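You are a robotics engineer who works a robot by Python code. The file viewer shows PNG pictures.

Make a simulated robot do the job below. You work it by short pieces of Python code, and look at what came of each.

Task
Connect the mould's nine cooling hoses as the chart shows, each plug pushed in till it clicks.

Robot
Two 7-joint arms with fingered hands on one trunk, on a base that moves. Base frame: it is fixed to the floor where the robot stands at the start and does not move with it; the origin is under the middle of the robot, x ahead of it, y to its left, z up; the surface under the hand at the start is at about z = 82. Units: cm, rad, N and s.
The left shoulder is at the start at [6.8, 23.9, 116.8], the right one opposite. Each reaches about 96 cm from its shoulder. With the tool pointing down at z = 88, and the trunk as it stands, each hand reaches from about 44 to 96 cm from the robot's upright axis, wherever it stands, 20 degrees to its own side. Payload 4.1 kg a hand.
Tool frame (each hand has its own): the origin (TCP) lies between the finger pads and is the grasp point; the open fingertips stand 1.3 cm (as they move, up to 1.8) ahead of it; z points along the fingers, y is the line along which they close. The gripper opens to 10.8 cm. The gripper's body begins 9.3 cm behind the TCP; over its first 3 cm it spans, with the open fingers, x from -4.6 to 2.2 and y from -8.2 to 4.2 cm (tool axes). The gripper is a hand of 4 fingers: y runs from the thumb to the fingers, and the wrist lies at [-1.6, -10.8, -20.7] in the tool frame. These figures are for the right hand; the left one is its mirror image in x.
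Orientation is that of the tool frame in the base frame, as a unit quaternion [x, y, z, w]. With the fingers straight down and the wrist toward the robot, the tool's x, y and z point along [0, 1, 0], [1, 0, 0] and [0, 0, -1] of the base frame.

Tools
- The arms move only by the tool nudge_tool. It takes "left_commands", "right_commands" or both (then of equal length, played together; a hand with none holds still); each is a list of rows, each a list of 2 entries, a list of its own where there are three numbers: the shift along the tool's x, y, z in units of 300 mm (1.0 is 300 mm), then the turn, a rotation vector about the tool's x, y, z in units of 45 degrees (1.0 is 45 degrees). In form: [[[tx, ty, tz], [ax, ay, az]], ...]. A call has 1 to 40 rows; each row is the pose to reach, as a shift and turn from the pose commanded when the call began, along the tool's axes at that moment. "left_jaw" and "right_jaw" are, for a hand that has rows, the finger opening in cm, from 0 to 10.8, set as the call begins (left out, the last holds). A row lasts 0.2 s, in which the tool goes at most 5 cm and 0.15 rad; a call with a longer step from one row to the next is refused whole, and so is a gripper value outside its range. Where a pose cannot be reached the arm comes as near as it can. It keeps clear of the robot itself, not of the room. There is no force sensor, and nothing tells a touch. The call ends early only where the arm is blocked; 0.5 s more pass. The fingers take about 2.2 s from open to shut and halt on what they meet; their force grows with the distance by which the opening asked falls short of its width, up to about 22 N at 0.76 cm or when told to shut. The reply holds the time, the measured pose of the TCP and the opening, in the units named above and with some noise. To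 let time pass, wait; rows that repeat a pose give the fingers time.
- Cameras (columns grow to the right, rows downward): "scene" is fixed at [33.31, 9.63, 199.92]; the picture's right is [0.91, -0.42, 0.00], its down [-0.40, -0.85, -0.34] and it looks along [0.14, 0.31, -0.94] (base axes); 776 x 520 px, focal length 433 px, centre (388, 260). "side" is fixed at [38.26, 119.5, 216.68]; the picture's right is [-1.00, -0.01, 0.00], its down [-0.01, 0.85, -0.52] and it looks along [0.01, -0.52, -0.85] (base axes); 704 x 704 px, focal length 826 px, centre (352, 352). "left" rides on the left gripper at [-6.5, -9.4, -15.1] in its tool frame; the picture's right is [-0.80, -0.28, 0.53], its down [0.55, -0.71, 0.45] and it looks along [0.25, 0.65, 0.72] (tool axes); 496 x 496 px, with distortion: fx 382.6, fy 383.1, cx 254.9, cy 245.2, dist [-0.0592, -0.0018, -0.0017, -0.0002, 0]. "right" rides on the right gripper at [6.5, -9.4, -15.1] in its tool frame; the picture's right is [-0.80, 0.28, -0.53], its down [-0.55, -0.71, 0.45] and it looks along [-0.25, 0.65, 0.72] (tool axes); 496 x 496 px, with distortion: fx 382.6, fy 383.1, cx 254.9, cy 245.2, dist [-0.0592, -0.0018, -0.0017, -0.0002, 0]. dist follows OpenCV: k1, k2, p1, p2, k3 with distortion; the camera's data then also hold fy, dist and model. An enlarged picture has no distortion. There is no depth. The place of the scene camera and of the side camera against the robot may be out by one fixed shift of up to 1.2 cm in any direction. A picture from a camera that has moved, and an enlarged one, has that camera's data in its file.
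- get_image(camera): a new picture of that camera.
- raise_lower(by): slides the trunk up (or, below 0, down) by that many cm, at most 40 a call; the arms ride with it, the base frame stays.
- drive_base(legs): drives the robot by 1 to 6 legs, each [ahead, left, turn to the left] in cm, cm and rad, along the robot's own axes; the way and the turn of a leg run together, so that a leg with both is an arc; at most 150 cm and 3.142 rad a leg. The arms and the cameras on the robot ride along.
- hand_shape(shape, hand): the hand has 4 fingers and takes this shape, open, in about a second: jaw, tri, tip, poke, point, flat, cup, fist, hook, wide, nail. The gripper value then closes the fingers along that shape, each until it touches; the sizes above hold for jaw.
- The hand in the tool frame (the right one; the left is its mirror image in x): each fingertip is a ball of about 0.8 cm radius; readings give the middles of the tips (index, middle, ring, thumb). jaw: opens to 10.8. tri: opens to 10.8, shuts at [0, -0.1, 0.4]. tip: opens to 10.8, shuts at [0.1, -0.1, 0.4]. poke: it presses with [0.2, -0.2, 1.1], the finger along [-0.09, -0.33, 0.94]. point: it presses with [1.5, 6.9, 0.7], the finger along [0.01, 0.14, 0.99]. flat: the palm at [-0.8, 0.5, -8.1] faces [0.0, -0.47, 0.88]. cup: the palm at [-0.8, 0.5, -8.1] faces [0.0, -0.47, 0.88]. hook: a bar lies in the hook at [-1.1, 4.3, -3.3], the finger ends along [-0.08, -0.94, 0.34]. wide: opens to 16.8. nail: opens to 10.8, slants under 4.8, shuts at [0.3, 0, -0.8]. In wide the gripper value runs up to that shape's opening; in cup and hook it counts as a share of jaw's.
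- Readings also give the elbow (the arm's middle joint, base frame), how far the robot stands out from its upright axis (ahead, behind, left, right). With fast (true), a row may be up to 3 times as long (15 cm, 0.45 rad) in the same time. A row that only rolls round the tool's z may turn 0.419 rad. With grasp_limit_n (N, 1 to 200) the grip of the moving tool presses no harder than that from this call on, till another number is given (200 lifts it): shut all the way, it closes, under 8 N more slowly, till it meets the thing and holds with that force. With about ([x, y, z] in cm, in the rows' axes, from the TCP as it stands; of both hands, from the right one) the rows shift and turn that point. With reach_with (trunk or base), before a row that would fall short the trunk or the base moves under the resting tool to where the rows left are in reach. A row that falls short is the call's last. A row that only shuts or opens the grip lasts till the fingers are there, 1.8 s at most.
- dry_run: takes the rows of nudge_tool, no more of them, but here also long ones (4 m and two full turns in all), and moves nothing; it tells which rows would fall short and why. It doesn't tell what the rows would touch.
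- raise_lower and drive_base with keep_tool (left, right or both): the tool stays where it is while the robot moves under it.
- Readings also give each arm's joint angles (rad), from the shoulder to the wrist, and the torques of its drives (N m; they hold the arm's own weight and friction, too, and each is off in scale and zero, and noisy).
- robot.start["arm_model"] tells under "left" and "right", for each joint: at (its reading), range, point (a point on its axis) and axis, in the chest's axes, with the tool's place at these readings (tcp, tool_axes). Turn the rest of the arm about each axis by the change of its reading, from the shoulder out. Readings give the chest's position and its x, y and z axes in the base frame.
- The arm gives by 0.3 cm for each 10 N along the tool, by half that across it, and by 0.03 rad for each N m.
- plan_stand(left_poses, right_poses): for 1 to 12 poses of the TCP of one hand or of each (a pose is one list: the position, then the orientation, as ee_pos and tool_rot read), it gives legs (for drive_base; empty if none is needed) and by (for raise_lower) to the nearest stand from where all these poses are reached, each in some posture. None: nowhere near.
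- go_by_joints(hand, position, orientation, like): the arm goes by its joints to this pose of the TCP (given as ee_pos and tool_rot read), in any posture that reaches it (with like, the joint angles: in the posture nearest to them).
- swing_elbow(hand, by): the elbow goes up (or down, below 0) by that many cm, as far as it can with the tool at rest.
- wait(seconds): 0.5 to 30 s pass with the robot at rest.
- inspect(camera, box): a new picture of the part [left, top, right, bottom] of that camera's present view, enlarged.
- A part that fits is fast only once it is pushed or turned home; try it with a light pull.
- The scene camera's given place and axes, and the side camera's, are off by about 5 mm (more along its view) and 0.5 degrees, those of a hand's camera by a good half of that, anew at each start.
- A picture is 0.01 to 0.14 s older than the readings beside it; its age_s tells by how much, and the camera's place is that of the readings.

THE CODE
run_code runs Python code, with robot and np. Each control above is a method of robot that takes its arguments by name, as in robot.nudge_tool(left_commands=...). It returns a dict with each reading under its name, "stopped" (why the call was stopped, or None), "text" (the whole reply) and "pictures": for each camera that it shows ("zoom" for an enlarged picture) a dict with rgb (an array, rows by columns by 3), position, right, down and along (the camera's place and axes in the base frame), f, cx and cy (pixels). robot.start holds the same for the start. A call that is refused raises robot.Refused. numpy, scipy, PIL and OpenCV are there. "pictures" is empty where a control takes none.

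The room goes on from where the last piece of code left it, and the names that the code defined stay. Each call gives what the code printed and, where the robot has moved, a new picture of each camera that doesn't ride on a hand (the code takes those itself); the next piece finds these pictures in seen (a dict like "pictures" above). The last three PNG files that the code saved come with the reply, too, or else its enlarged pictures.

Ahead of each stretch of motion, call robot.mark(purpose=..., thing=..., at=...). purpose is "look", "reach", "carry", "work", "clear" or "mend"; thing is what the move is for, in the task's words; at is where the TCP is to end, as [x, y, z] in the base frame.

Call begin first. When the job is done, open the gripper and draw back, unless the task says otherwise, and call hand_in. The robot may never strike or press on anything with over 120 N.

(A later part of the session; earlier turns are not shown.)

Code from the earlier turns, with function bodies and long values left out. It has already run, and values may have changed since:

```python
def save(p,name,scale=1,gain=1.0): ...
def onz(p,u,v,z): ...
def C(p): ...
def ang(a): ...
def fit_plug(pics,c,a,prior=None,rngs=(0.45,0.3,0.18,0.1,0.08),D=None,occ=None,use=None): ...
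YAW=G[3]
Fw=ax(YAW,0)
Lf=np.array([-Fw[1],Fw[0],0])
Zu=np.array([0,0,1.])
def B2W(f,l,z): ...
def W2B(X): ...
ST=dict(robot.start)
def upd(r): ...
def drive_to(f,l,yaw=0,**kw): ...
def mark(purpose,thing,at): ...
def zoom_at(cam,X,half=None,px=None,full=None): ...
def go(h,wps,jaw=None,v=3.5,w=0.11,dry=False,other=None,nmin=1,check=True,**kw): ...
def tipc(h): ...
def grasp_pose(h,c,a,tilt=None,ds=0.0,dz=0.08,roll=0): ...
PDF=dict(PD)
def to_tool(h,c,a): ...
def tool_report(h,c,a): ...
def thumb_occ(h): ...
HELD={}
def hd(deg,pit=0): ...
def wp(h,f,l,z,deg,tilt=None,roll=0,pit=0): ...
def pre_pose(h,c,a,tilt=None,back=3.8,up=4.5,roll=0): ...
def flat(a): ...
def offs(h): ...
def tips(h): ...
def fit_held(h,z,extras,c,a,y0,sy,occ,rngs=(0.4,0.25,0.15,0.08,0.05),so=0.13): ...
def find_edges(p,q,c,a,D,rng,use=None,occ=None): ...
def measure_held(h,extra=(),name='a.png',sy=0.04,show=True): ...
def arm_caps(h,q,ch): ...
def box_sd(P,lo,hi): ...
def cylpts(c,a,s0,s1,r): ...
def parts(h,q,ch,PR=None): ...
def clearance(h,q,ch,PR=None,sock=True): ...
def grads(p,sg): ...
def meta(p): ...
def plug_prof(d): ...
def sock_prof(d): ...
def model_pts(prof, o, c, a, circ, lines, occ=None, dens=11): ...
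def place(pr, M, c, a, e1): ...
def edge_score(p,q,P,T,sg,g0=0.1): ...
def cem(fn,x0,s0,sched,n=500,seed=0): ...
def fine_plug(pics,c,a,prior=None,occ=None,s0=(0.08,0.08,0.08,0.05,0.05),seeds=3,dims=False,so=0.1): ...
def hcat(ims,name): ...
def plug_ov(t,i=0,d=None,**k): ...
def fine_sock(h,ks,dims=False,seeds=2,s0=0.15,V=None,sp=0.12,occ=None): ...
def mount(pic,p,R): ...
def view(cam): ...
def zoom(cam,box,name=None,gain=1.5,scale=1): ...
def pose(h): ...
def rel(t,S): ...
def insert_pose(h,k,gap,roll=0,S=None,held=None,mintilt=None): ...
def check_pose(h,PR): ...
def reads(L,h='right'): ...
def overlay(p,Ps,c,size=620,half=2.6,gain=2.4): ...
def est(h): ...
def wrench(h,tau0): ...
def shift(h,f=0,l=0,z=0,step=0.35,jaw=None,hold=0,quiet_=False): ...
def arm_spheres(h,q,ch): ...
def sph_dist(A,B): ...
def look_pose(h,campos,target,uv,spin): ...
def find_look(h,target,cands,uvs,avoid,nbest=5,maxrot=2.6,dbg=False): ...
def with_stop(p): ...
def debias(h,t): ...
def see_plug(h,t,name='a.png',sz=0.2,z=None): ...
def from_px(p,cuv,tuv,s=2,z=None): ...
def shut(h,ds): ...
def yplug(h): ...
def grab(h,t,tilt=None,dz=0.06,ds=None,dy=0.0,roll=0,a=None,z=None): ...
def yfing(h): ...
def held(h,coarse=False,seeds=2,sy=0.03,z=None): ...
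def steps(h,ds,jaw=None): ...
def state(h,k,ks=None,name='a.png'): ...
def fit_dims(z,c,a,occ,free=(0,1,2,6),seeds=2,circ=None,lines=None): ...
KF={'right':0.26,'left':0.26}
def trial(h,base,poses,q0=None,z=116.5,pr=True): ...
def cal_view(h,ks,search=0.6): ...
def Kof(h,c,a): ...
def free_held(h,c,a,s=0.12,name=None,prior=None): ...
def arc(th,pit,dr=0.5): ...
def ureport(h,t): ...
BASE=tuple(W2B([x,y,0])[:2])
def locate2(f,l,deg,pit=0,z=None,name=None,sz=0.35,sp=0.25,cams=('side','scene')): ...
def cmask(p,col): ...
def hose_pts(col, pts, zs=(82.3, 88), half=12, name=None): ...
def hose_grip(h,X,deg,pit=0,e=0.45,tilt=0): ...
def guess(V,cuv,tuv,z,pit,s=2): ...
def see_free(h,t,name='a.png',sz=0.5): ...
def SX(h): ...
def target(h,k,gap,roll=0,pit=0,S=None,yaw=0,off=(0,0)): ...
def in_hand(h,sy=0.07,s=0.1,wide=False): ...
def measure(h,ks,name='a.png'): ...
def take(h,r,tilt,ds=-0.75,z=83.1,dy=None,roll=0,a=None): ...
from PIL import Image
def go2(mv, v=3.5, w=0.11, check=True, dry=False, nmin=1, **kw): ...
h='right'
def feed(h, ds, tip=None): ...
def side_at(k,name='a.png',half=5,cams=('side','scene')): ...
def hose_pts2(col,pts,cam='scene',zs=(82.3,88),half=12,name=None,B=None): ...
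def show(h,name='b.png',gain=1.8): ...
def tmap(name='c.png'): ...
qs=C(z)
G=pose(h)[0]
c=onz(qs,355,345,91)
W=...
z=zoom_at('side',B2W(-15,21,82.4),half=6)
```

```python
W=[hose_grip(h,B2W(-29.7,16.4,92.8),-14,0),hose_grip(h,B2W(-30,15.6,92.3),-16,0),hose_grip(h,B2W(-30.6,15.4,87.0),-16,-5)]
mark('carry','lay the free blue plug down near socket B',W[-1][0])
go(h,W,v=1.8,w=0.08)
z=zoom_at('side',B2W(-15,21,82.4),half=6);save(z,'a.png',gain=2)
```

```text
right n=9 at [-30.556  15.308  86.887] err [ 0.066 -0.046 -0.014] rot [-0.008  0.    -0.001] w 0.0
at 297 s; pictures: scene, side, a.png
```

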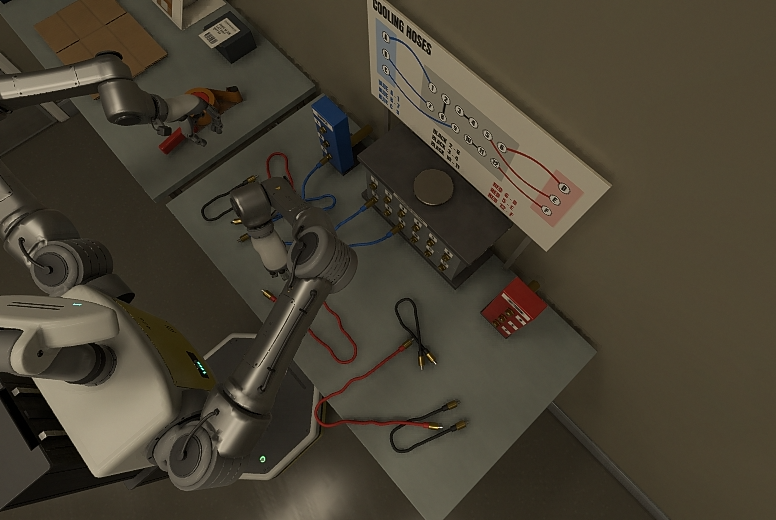

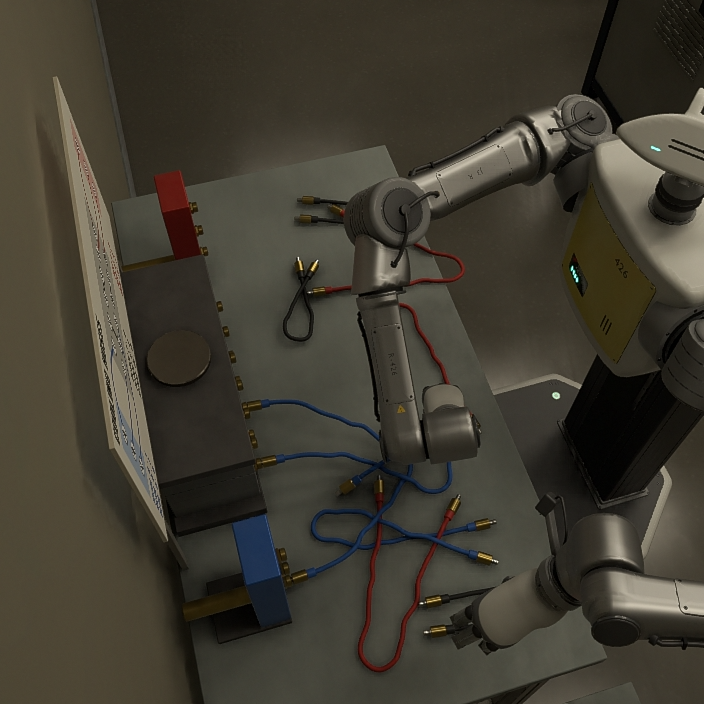

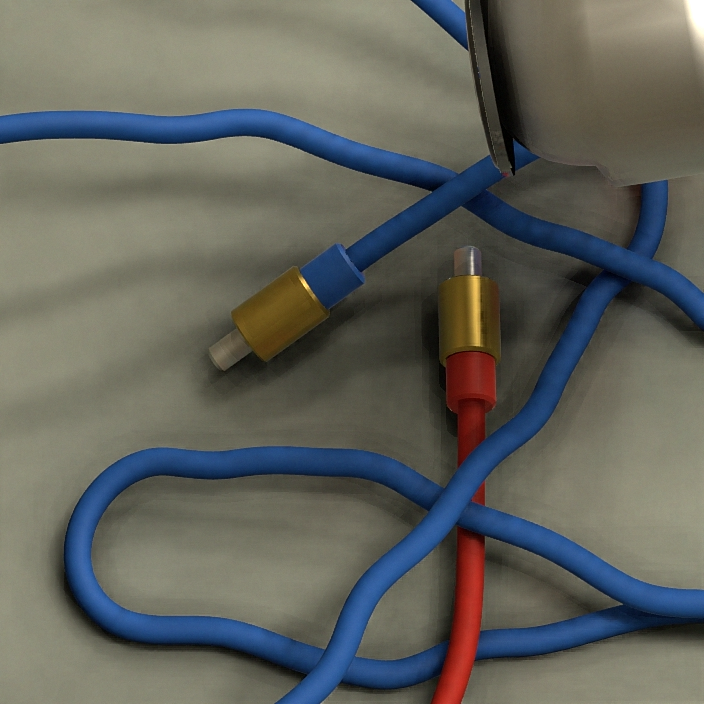

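```python
tq=locate2(-12.6,20,18,pit=-20,z=83.5,cams=('side',))
p,R=pose('right')
Rr=[(p+Zu*6,R),wp('right',-29,0,100,30,tilt=5),wp('right',-25,-24,104,80,tilt=8)]
PP=pre_pose('left',tq['c'],hd(13),tilt=np.radians(2),back=2.5,up=6.0)
L=[wp('left',-19,34,100,-25,tilt=5),PP]
trial('right',BASE,Rr);trial('left',BASE,L+[grasp_pose('left',tq['c'],hd(13),tilt=np.radians(1),ds=-0.75)])
mark('reach','free plug of the blue hose (right hand lets go)',PP[0])
go2({'right':(Rr,2.8,2),'left':(L,2.7,7)},w=0.12)
h='left';tq=locate2(*W2B(tq['c'])[:2],18,pit=-18,z=83.4,cams=('side',));V=show(h);tmap()
```

```text
[-13.102  19.92   83.97 ] hd 17.8 pitch -10.7 inl 65 [96]
  [-30.6  15.3  92.9] err 0.000 mg 0.40 worst 0.000 0.40 [ 2.   0.1 -1.9  1.4 -0.9  1.6  0. ] elbow [-28.  -3. 130.] 
  [-29.   0. 100.] err 0.000 mg 0.39 worst 0.000 0.39 [ 2.2  0.6 -1.9  2.1 -1.4  1.5 -0.3] elbow [-32. -17. 142.] 
  [-25. -24. 104.] err 0.000 mg 0.19 worst 0.001 0.08 [ 1.8  1.8 -1.7  2.3 -1.8  1.  -1.9] elbow [-57. -52. 131.] 
  [-19.  34. 100.] err 0.000 mg 0.37 worst 0.000 0.28 [ 1.8  1.2 -1.7  2.1 -1.8  1.6 -0.7] elbow [-36.  55. 134.] 
  [-15.6  19.4  90.4] err 0.000 mg 0.41 worst 0.000 0.38 [ 1.8  0.5 -2.   1.5 -1.3  1.6 -0.2] elbow [-26.  34. 129.] 
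  [-13.8  19.7  84.4] err 0.000 mg 0.44 worst 0.000 0.42 [ 1.7  0.5 -2.   1.4 -1.4  1.6 -0.3] elbow [-25.  33. 124.] cam:s1 3.9
right n=22 at [-25.093 -23.848 103.993] err [-0.093  0.152 -0.007] rot [ 0.005 -0.005 -0.001] w 2.91
left n=22 at [-15.343  19.237  90.6  ] err [ 0.208 -0.118  0.171] rot [ 0.005  0.    -0.001] w 2.84
[-13.541  19.354  83.406] hd 29.9 pitch -17.7 inl 18 [39]
at 303 s; pictures: scene, side, b.png, c.png
```

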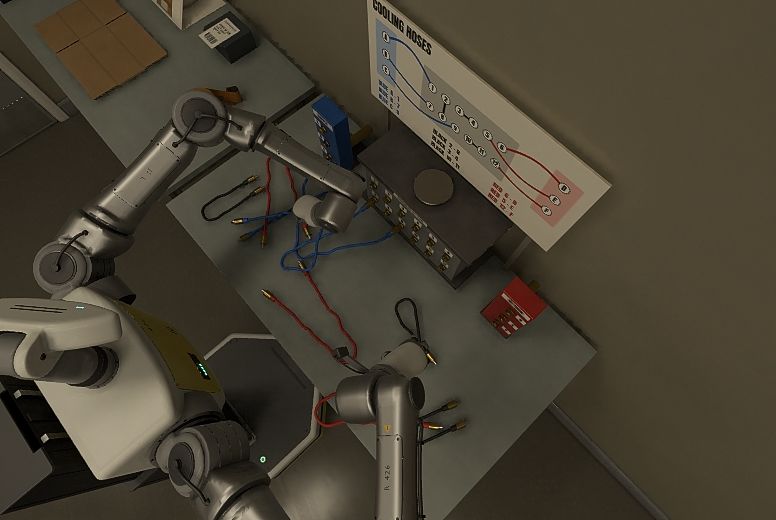

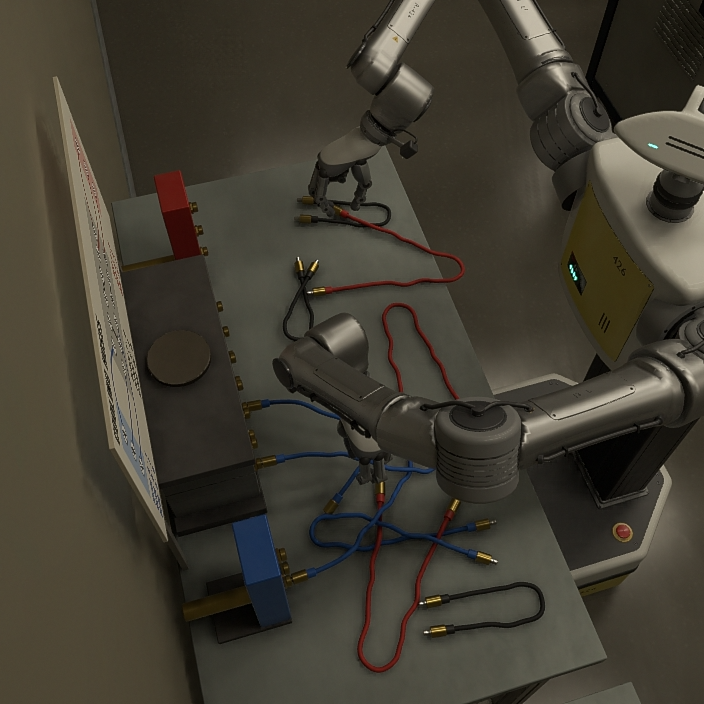

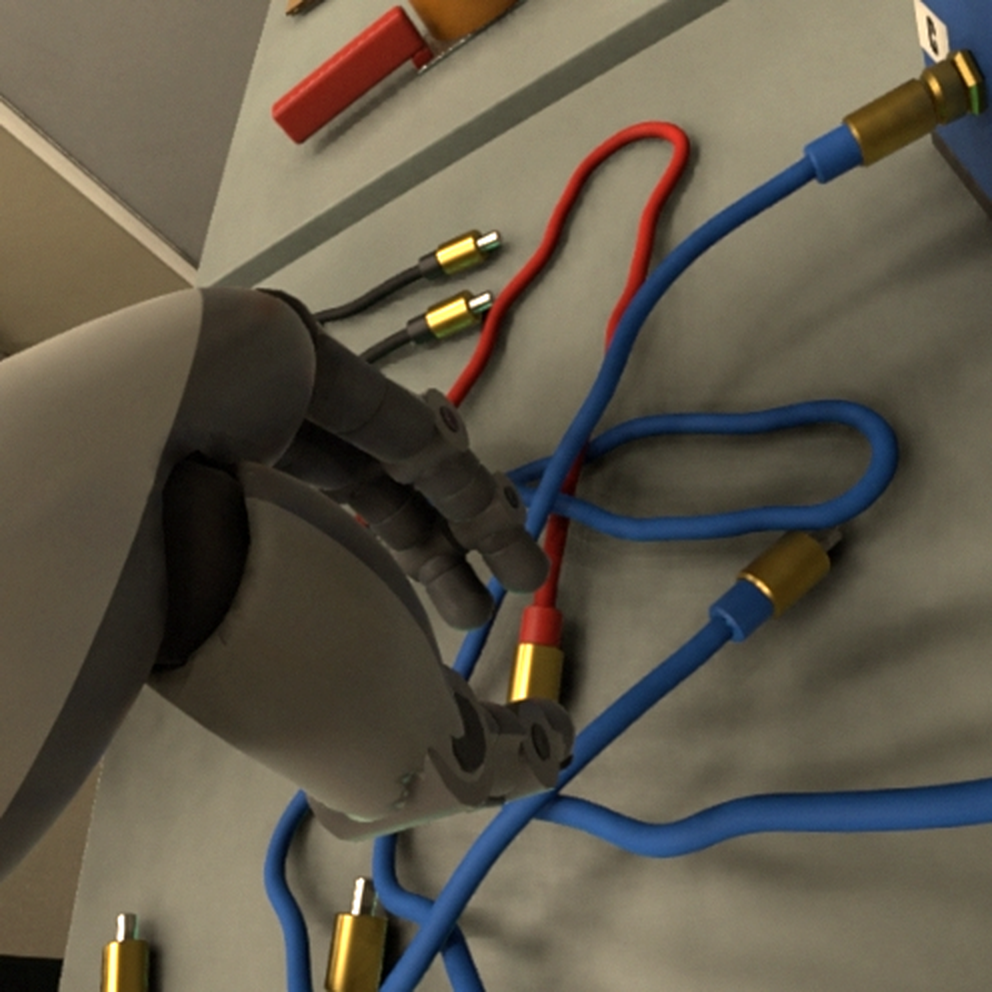

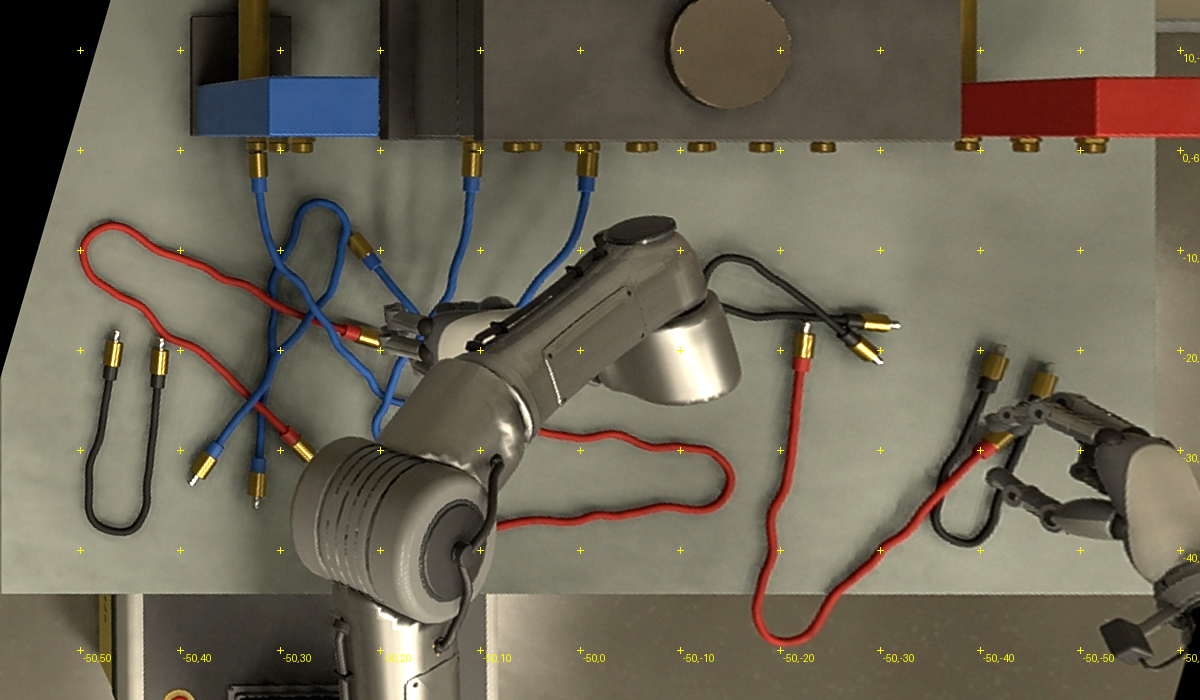

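```python
g0=guess(V,(785,572),(835,537),83.4,-18)
r=see_free(h,g0,name='a.png')
t2=locate2(*W2B(r['c'])[:2],32,pit=-18,z=83.4,cams=('side',))
o=hose_pts2('blue',[(-6.5,23.5),(-9,23.5),(-11,23.8),(-13,24.2),(-10,11.8),(-13,12.7),(-15,13.7),(-14,18),(-16,16.5)],cam='left',zs=(82.2,90),name='b.png',B=V)
for hh in (20,30):
  for ti in(0,5,10):
    print(hh,ti,end='');trial(h,BASE,[grasp_pose(h,r['c'],hd(hh),tilt=np.radians(ti),ds=-0.75)])
```

```text
seen q 0.74:  in tool: c [-6.312  1.93   8.1  ] tilt 20.5 yaw 20.7 | bench [-9.342 22.637 82.751] hd 34.8 pitch -17.0
[-9.461 22.441 83.226] hd 35.6 pitch -14.5 inl 70 [90]
  [[-6.6, 23.99, 83.16], [-6.39, 25.22, 86.56]]
  [[-8.83, 24.15, 83.6], [-8.55, 25.44, 87.16]]
  [[-10.79, 24.52, 83.72], [-10.41, 25.96, 87.72]]
  [[-12.72, 25.1, 83.96], [-12.31, 26.43, 87.68], [-12.15, 26.94, 89.12]]
  [[-9.46, 14.52, 88.24]]
  [[-12.45, 14.88, 87.08]]
  [[-14.27, 15.12, 86.48], [-13.84, 16.62, 89.88]]
  [[-13.89, 19.32, 84.88]]
  [[-15.4, 18.22, 85.56]]
20 0  [-10.   22.4  83.2] err 0.000 mg 0.41 worst 0.000 0.32 [ 1.7  0.5 -2.   1.2 -1.3  1.6 -0.3] elbow [-24.  34. 122.] wrist:plate 2.4 cam:s1 -0.9 hand:bench 3.0
20 5  [-10.1  22.4  83.2] err 0.000 mg 0.43 worst 0.000 0.33 [ 1.7  0.5 -2.   1.2 -1.4  1.6 -0.2] elbow [-24.  34. 122.] cam:s1 0.2 hand:bench 3.1
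20 10  [-10.1  22.4  83.2] err 0.000 mg 0.45 worst 0.000 0.33 [ 1.7  0.5 -2.   1.3 -1.5  1.6 -0.1] elbow [-24.  34. 123.] cam:s1 1.6 hand:bench 3.1
30 0  [-10.   22.3  83.2] err 0.000 mg 0.37 worst 0.000 0.32 [ 1.6  0.5 -2.   1.1 -1.3  1.6 -0.3] elbow [-24.  34. 121.] wrist:plate 0.5 cam:mould -1.4 hand:bench 3.0
30 5  [-10.   22.2  83.2] err 0.000 mg 0.39 worst 0.000 0.32 [ 1.6  0.5 -2.   1.1 -1.3  1.6 -0.2] elbow [-24.  34. 122.] wrist:plate 2.1 cam:mould -0.2 hand:bench 3.1
30 10  [-10.   22.2  83.2] err 0.000 mg 0.41 worst 0.000 0.32 [ 1.7  0.5 -2.   1.2 -1.4  1.6 -0.1] elbow [-24.  33. 122.] wrist:plate 3.7 cam:s1 0.6 hand:bench 3.1
at 303 s; pictures: a.png, b.png
```

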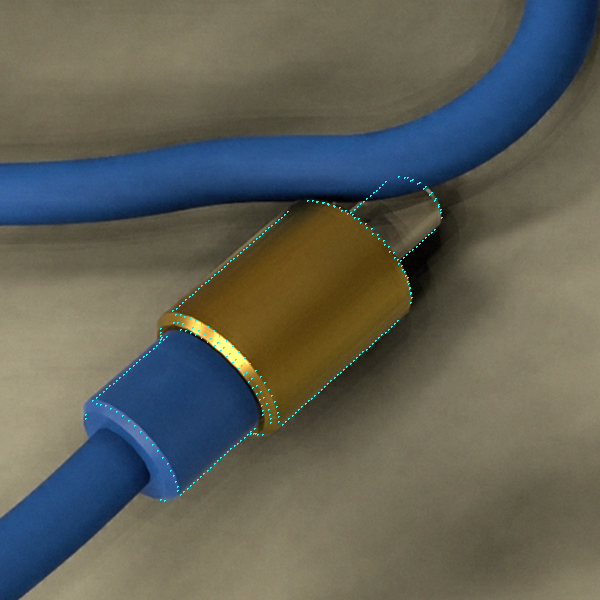

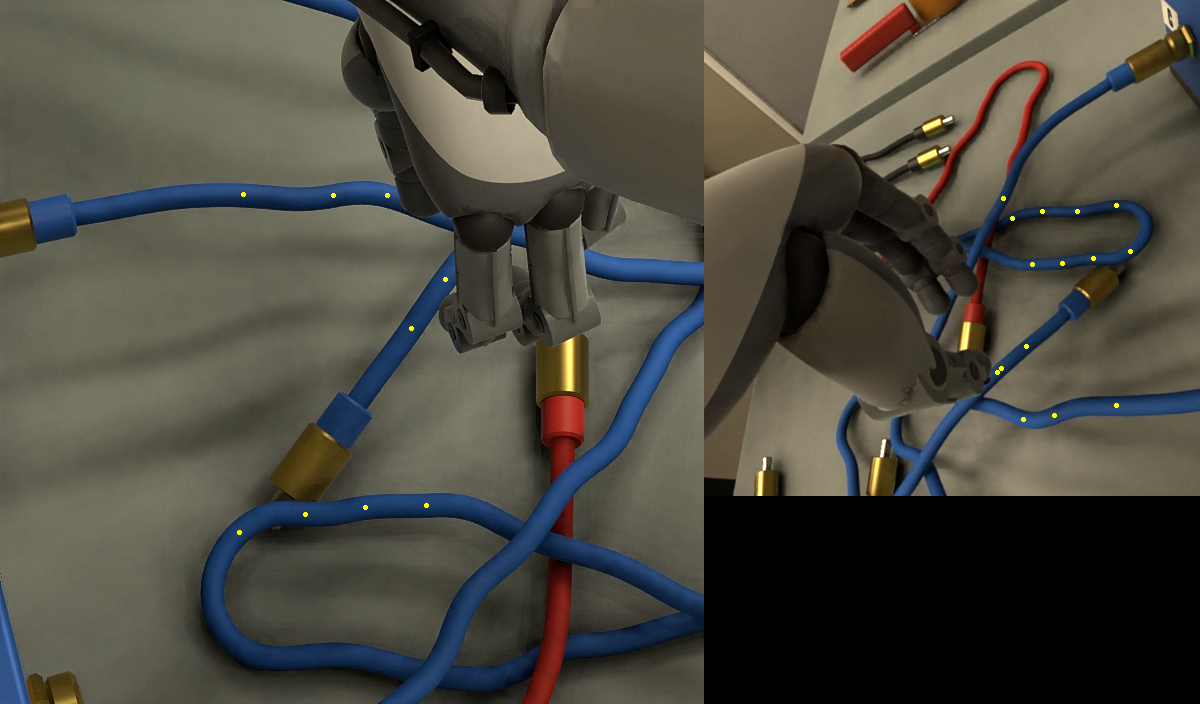

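```python
r['c']=B2W(-9.3,22.38,83.2);a=hd(27);ap=hd(35)
g,R=grasp_pose(h,r['c'],a,np.radians(7),ds=0,roll=np.radians(-4));g=g-ap*0.95;g[2]=83.2
print(W2B(g+R@np.array([0,0,-20])));check_pose(h,(g,R))
W=[(g-ap*2.6+Zu*2.5-R[:,1]*0.2,R),(g-ap*2.2+Zu*0.4-R[:,1]*0.25,R),(g-ap*1.0+Zu*0.1-R[:,1]*0.2,R),(g-R[:,1]*0.05,R)]
trial(h,BASE,W)
```

```text
[-12.932  21.965 103.003]
  pose check: err 0.000 margin 0.38 wrist:plate 4.1 fore:s2 12.0 elbow:supply 13.2 j7:s1 6.9 cam:plate 1.2 hand:bench 2.9
  [-12.2  20.2  85.7] err 0.000 mg 0.45 worst 0.000 0.33 [ 1.7  0.5 -2.   1.3 -1.3  1.6 -0. ] elbow [-25.  35. 125.] cam:plate 2.8
  [-11.8  20.4  83.6] err 0.000 mg 0.45 worst 0.000 0.45 [ 1.7  0.5 -2.   1.3 -1.4  1.6 -0. ] elbow [-24.  35. 123.] cam:s1 2.5 hand:bench 3.3
  [-10.9  21.1  83.3] err 0.000 mg 0.45 worst 0.000 0.45 [ 1.6  0.5 -2.   1.3 -1.4  1.6 -0.1] elbow [-24.  35. 122.] cam:s1 1.6 hand:bench 3.0
  [-10.1  21.8  83.2] err 0.000 mg 0.45 worst 0.000 0.45 [ 1.6  0.5 -2.   1.2 -1.4  1.6 -0.1] elbow [-24.  35. 122.] cam:plate 1.2 hand:bench 2.9
at 303 s; pictures: none, as the robot has not moved
```

```python
mark('reach','free plug of the blue hose',g)
tau0=np.array(ST[h+'_joint torques'])
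go(h,W,v=1.8,check=False)
upd(robot.nudge_tool(**{h+'_commands':[[[0,0,0],[0,0,0]]]*4,h+'_jaw':0}))
print('  shut: force',wrench(h,tau0).round(1),ST[h+'_fingertips'])
ct,at=to_tool(h,r['c'],hd(28,-16));HELD[h]=(ct,at);y0,x0=yfing(h);ct=ct.copy();ct[1]=y0+KF[h];HELD[h]=(ct,at)
t=in_hand(h,s=0.15);hcat([t['ov']],'a.png');V=show(h)
```

```text
left n=8 at [-10.281  21.871  83.418] err [-0.172  0.078  0.215] rot [0.002 0.004 0.002] w 2.68
  shut: force [ 0.2 -0.   0.5] [[-0.93, 0.84, 0.3], [1.12, -0.12, 0.09], [2.75, -0.59, -6.9], [-0.23, -0.25, 0.04]]
  t 307.3 held q 0.38 K 0.00 w 0.51  in tool: c [ 0.137 -0.362 -0.131] tilt 30.7 yaw 5.2 | bench [-10.132  21.452  83.271] hd 30.8 pitch -24.0
at 307 s; pictures: scene, side, a.png, b.png
```

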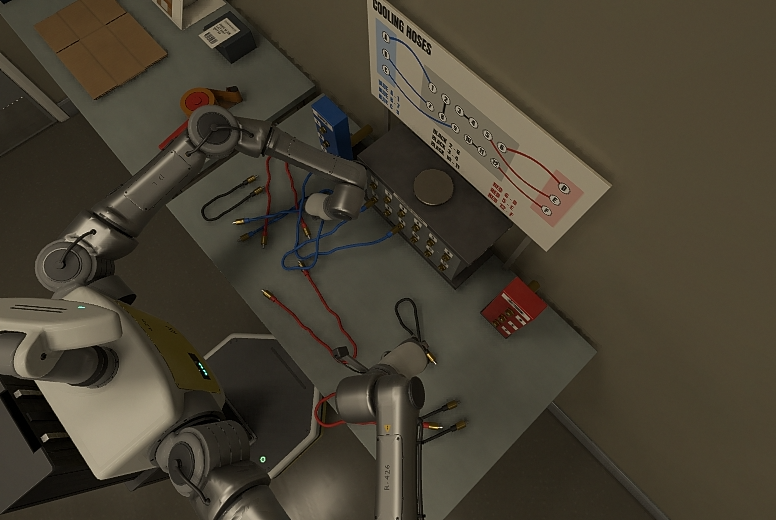

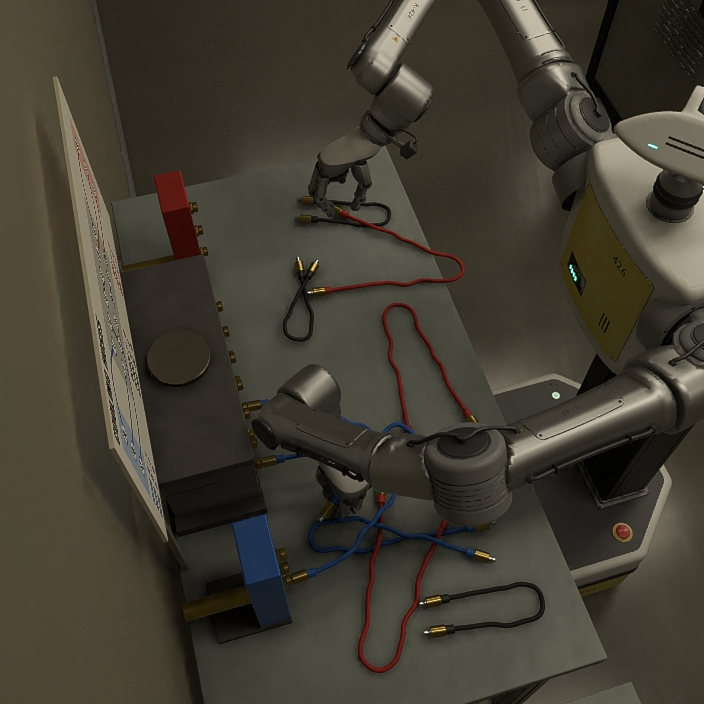

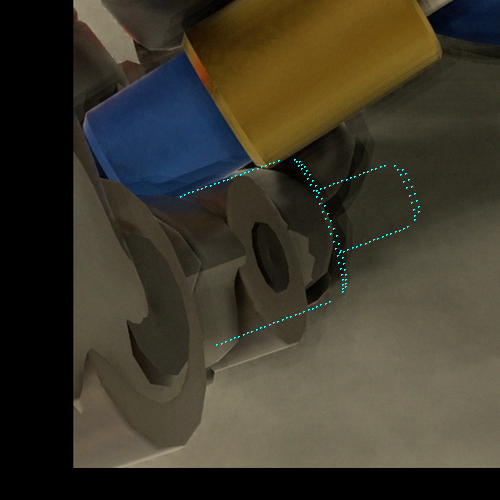

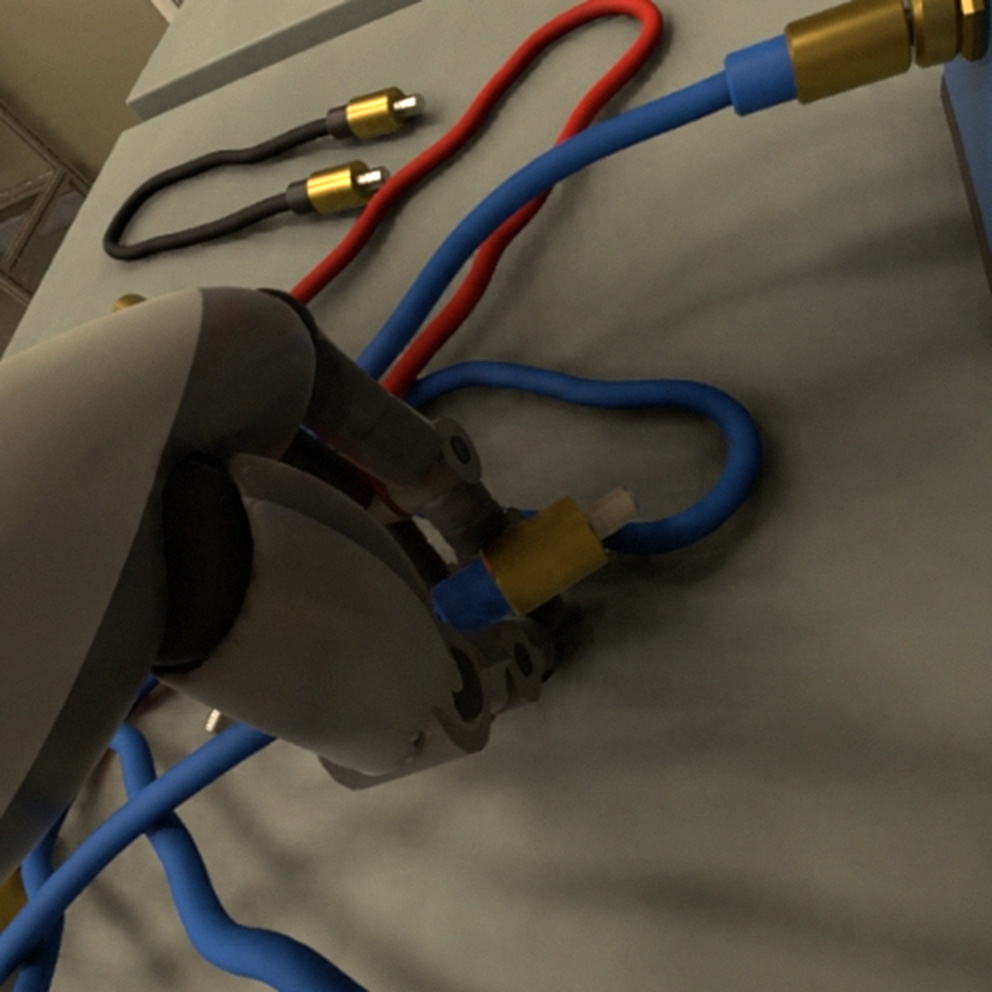

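```python
g0=guess(V,(548,555),(630,505),84.8,-10)
zm=zoom_at(h,g0['c'],half=3.8);best=None
for zz in (84.2,84.8,85.4):
    g0=guess(V,(548,555),(630,505),zz,-10)
    f1=fine_plug([zm],g0['c'],g0['a'],seeds=2,s0=(.25,.25,.25,.12,.12))
    print('q %.2f'%f1['q'],end='');tool_report(h,f1['c'],f1['a'])
    if best is None or f1['q']>best['q']: best=f1
z2=zoom_at('side',best['c'],half=5)
hcat([plug_ov(best,size=700,half=3.6),Image.fromarray(np.clip(z2['rgb']*2.2,0,255).astype(np.uint8))],'a.png')
```

```text
q 0.78  in tool: c [-2.361  0.479 -1.641] tilt 15.0 yaw 10.2 | bench [-8.524 23.354 85.011] hd 36.6 pitch -8.6
q 0.78  in tool: c [-2.361  0.479 -1.641] tilt 15.0 yaw 10.2 | bench [-8.524 23.354 85.011] hd 36.6 pitch -8.6
q 0.78  in tool: c [-2.361  0.48  -1.64 ] tilt 15.0 yaw 10.2 | bench [-8.525 23.354 85.009] hd 36.6 pitch -8.6
at 307 s; pictures: a.png
```

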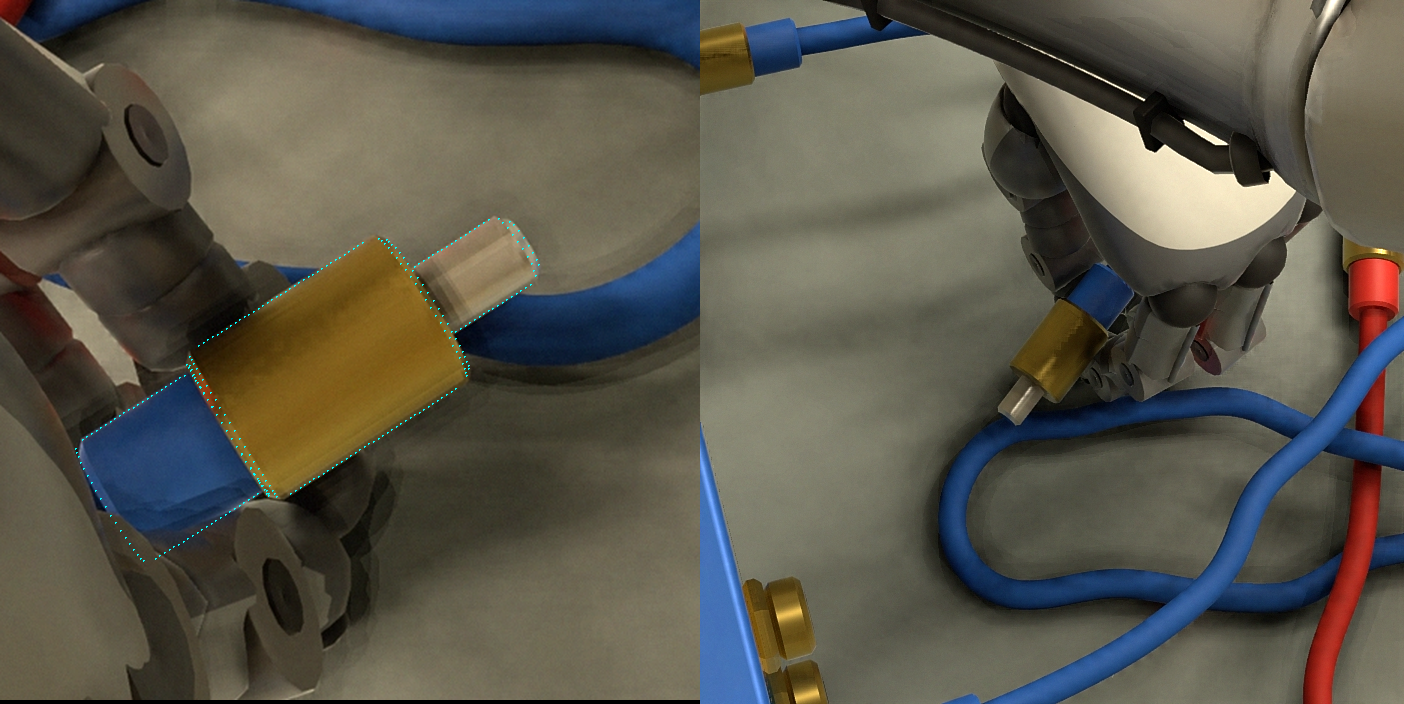

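```python
HELD['right']=(np.array([0.8,0.15,0.4]),np.array([np.cos(np.radians(14)),0,np.sin(np.radians(14))]))
c=B2W(-8,21.2,83.2)
ps=[wp('right',-20,5,100,60,tilt=5),pre_pose('right',c,hd(24),tilt=0,back=2.5,up=4.5),grasp_pose('right',c,hd(24),tilt=0,ds=-0.75),wp('right',-10,27,93,15,tilt=14,pit=5),target('right','B',2,0,3),target('right','B',-1.2,0,0)]
for b in [(-70,18),(-69,22),(-68.5,26)]:
    print(b);trial('right',b,ps)
```

```text
(-70, 18)
  [-20.   5. 100.] err 0.000 mg 0.32 worst 0.001 0.14 [ 1.9  1.  -1.7  2.2 -1.9  1.5 -0.9] elbow [-31. -22. 135.] 
  [-10.3  20.2  88.2] err 0.000 mg 0.48 worst 0.000 0.39 [ 1.8  0.2 -1.9  1.2 -1.5  1.5 -0.7] elbow [-24.   2. 126.] 
  [-8.7 20.9 83.7] err 0.000 mg 0.50 worst 0.000 0.48 [ 1.8  0.2 -1.9  1.1 -1.6  1.5 -0.7] elbow [-24.   4. 122.] hand:bench 3.4
  [-10.  27.  93.] err 0.000 mg 0.48 worst 0.000 0.48 [ 2.   0.1 -1.9  1.2 -1.5  1.5 -0.3] elbow [-27.   8. 130.] 
  [-5.3 34.2 94.5] err 0.000 mg 0.17 worst 0.001 0.17 [ 1.9 -0.2 -1.9  0.4 -1.5  1.8 -0.6] elbow [-31.  18. 121.] 
  [-2.1 34.2 94.7] err 0.252 mg 0.03 worst 0.252 0.03 [ 1.8 -0.4 -1.3  0.1 -2.1  1.7 -1. ] elbow [-34.  22. 119.] hand:sA 1.3
(-69, 22)
  [-20.   5. 100.] err 0.000 mg 0.25 worst 0.001 0.14 [ 1.9  1.1 -1.7  2.3 -1.9  1.5 -1. ] elbow [-32. -23. 134.] 
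  [-10.3  20.2  88.2] err 0.000 mg 0.49 worst 0.000 0.31 [ 1.8  0.3 -1.9  1.4 -1.6  1.5 -0.6] elbow [-23.   3. 127.] 
  [-8.7 20.9 83.7] err 0.000 mg 0.52 worst 0.000 0.50 [ 1.8  0.3 -1.9  1.3 -1.6  1.5 -0.7] elbow [-23.   4. 124.] hand:bench 3.4
  [-10.  27.  93.] err 0.000 mg 0.51 worst 0.000 0.51 [ 2.   0.2 -1.9  1.4 -1.6  1.5 -0.2] elbow [-25.   8. 131.] 
  [-5.3 34.2 94.5] err 0.000 mg 0.31 worst 0.000 0.31 [ 1.9 -0.1 -1.9  0.7 -1.4  1.7 -0.4] elbow [-27.  17. 125.] 
  [-2.1 34.2 94.7] err 0.000 mg 0.25 worst 0.001 0.25 [ 1.8 -0.1 -1.9  0.5 -1.5  1.8 -0.6] elbow [-28.  19. 122.] hand:sA 1.6
(-68.5, 26)
  [-20.   5. 100.] err 0.000 mg 0.20 worst 0.001 0.14 [ 1.8  1.2 -1.6  2.3 -2.   1.5 -1.1] elbow [-35. -23. 133.] 
  [-10.3  20.2  88.2] err 0.000 mg 0.50 worst 0.000 0.25 [ 1.8  0.4 -1.9  1.5 -1.6  1.5 -0.6] elbow [-22.   3. 128.] 
  [-8.7 20.9 83.7] err 0.000 mg 0.54 worst 0.000 0.51 [ 1.7  0.4 -2.   1.4 -1.6  1.5 -0.6] elbow [-22.   5. 124.] hand:bench 3.4
  [-10.  27.  93.] err 0.000 mg 0.52 worst 0.000 0.52 [ 2.   0.3 -1.9  1.5 -1.6  1.5 -0.2] elbow [-24.   9. 132.] 
  [-5.3 34.2 94.5] err 0.000 mg 0.36 worst 0.000 0.36 [ 1.9  0.1 -1.9  0.9 -1.4  1.6 -0.3] elbow [-25.  18. 128.] 
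  [-2.1 34.2 94.7] err 0.000 mg 0.32 worst 0.000 0.32 [ 1.9  0.  -1.9  0.7 -1.4  1.7 -0.5] elbow [-25.  18. 125.] hand:sA 1.6
at 307 s; pictures: none, as the robot has not moved
```

```python
h='left';p,R=pose(h)
p1=p-Fw*0.8-Lf*2.3
mark('mend','set the blue plug down clear of the loose loop',p1)
go(h,[(p1,R)],v=1.2,check=False)
L=[(p1+Zu*5.5-Fw*1.0,R),wp('left',-17,27,98,-10,tilt=8),wp('left',-25,36,105,-75,tilt=8)]
mark('clear','blue hose plug',L[-1][0])
go2({'left':(L,3.4,4)},w=0.12)
tmap();z=zoom_at('side',B2W(-10,21,82.4),half=6);save(z,'a.png',gain=2)
```

```text
left n=5 at [-11.032  19.522  83.207] err [-0.074 -0.013  0.074] rot [ 0.003 -0.     0.001] w 0.03
left n=23 at [-25.01   36.303 104.811] err [-0.01   0.303 -0.189] rot [-0.007  0.008  0.002] w 3.28
at 315 s; pictures: scene, side, c.png, a.png
```

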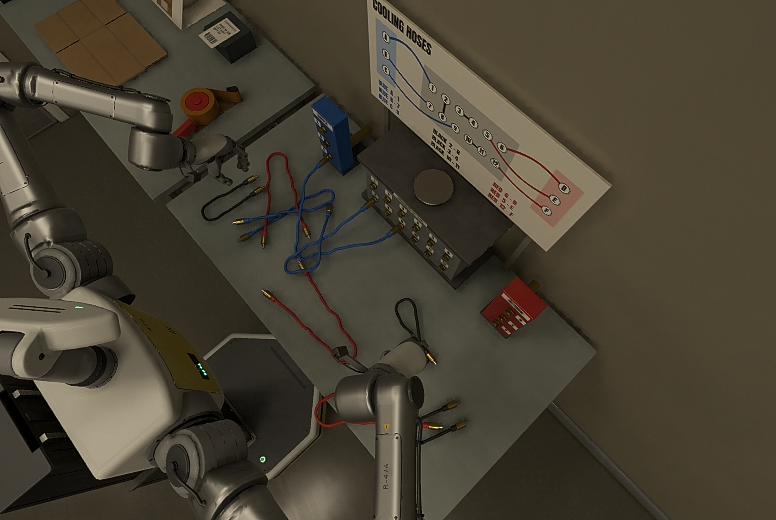

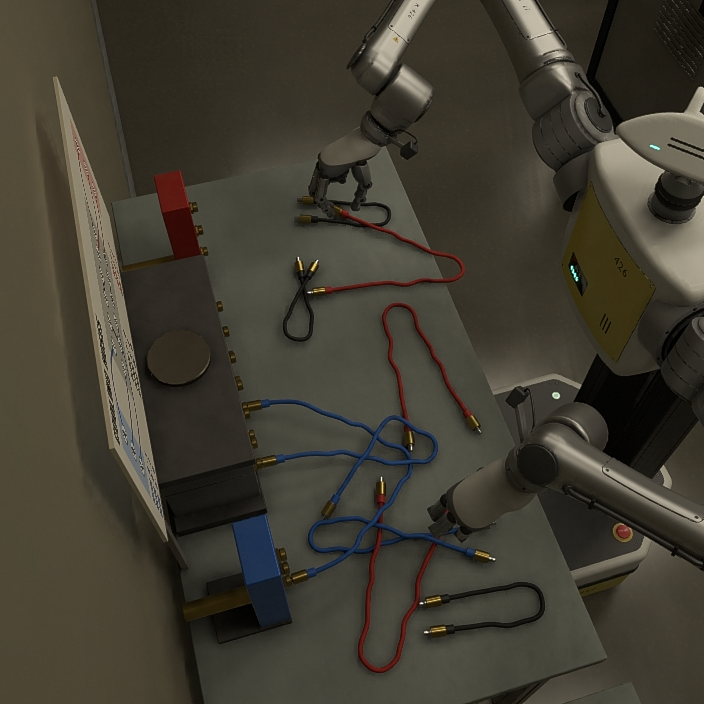

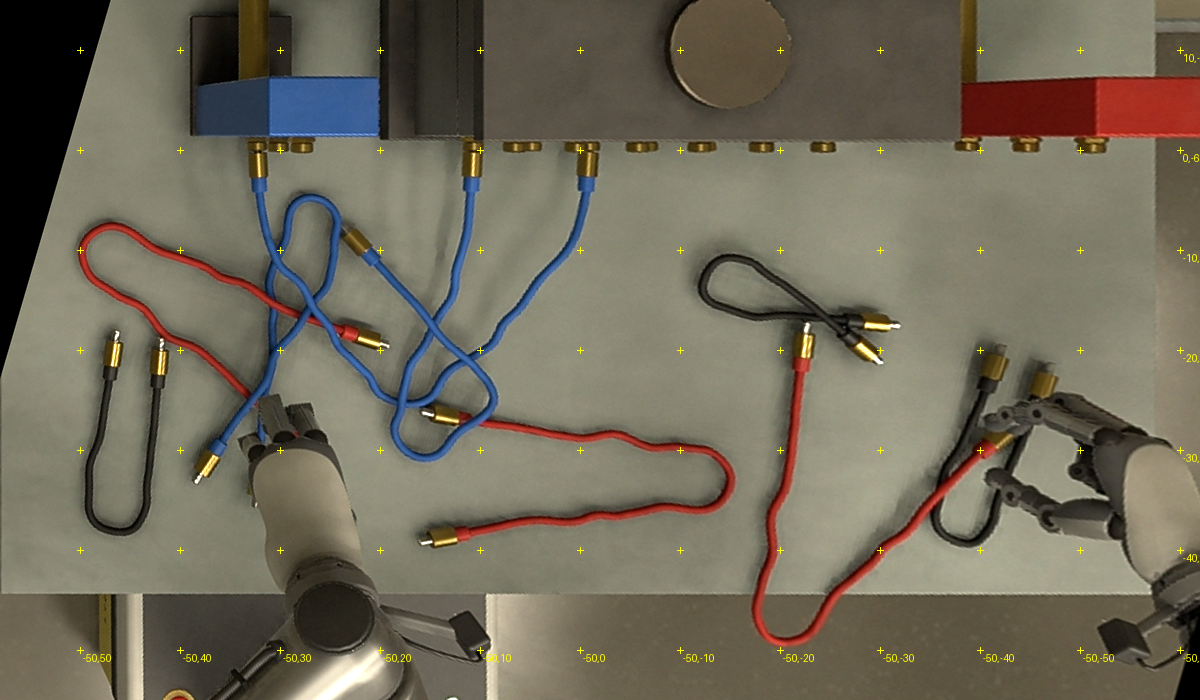

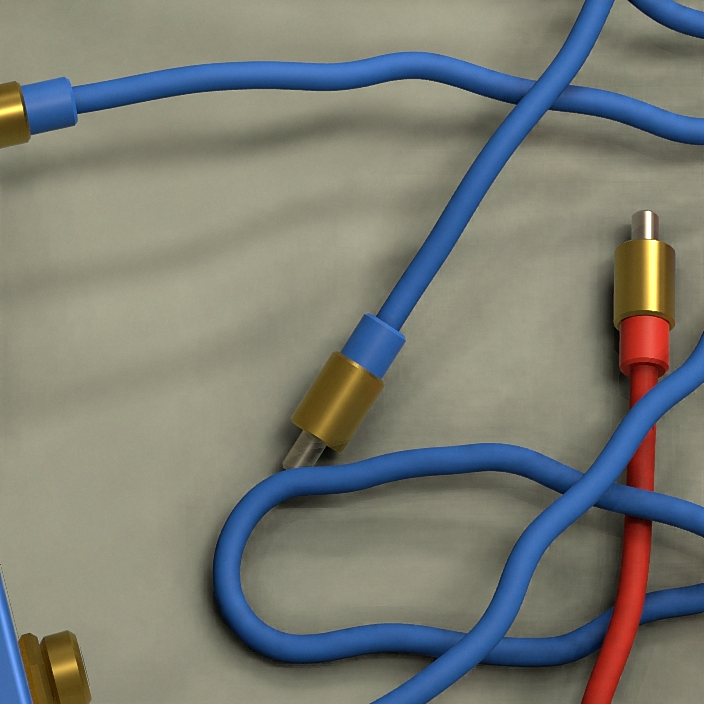

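```python
tq=locate2(-9,22.6,40,pit=-15,z=83.2,name='a.png')
h='right'
PP=pre_pose(h,tq['c'],flat(tq['a']),tilt=np.radians(0),back=1.5,up=6.0)
mark('reach','free plug of the blue hose',PP[0])
drive_to(-69.5,24);BASE=tuple(W2B(np.r_[ST['robot x, y, heading'][:2],0])[:2])
W=[wp(h,-16,10,98,60,tilt=4),PP];trial(h,BASE,W)
go(h,W,jaw=2.7)
r=see_free(h,tq,name='b.png',sz=0.25);V=show(h,'c.png')
```

```text
[-9.109 22.608 83.177] hd 39.5 pitch -14.9 inl 123 [96, 77]
base [-69.901  23.96    0.   ] -0.0033072471282087346
  [-16.  10.  98.] err 0.000 mg 0.43 worst 0.000 0.17 [ 1.8  1.  -1.7  2.1 -1.9  1.4 -1. ] elbow [-30. -17. 133.] 
  [-10.3  21.7  89.6] err 0.000 mg 0.56 worst 0.000 0.48 [ 1.8  0.4 -1.9  1.5 -1.7  1.5 -0.8] elbow [-24.   2. 129.] 
right n=13 at [-10.063  21.444  89.678] err [ 0.203 -0.21   0.041] rot [ 0.004 -0.001 -0.   ] w 2.72
  seen q 0.74:  in tool: c [ 1.477 -0.204  6.307] tilt 12.2 yaw -1.9 | bench [-9.042 22.561 83.376] hd 41.5 pitch -12.0
at 321 s; pictures: scene, side, a.png, b.png, c.png
```

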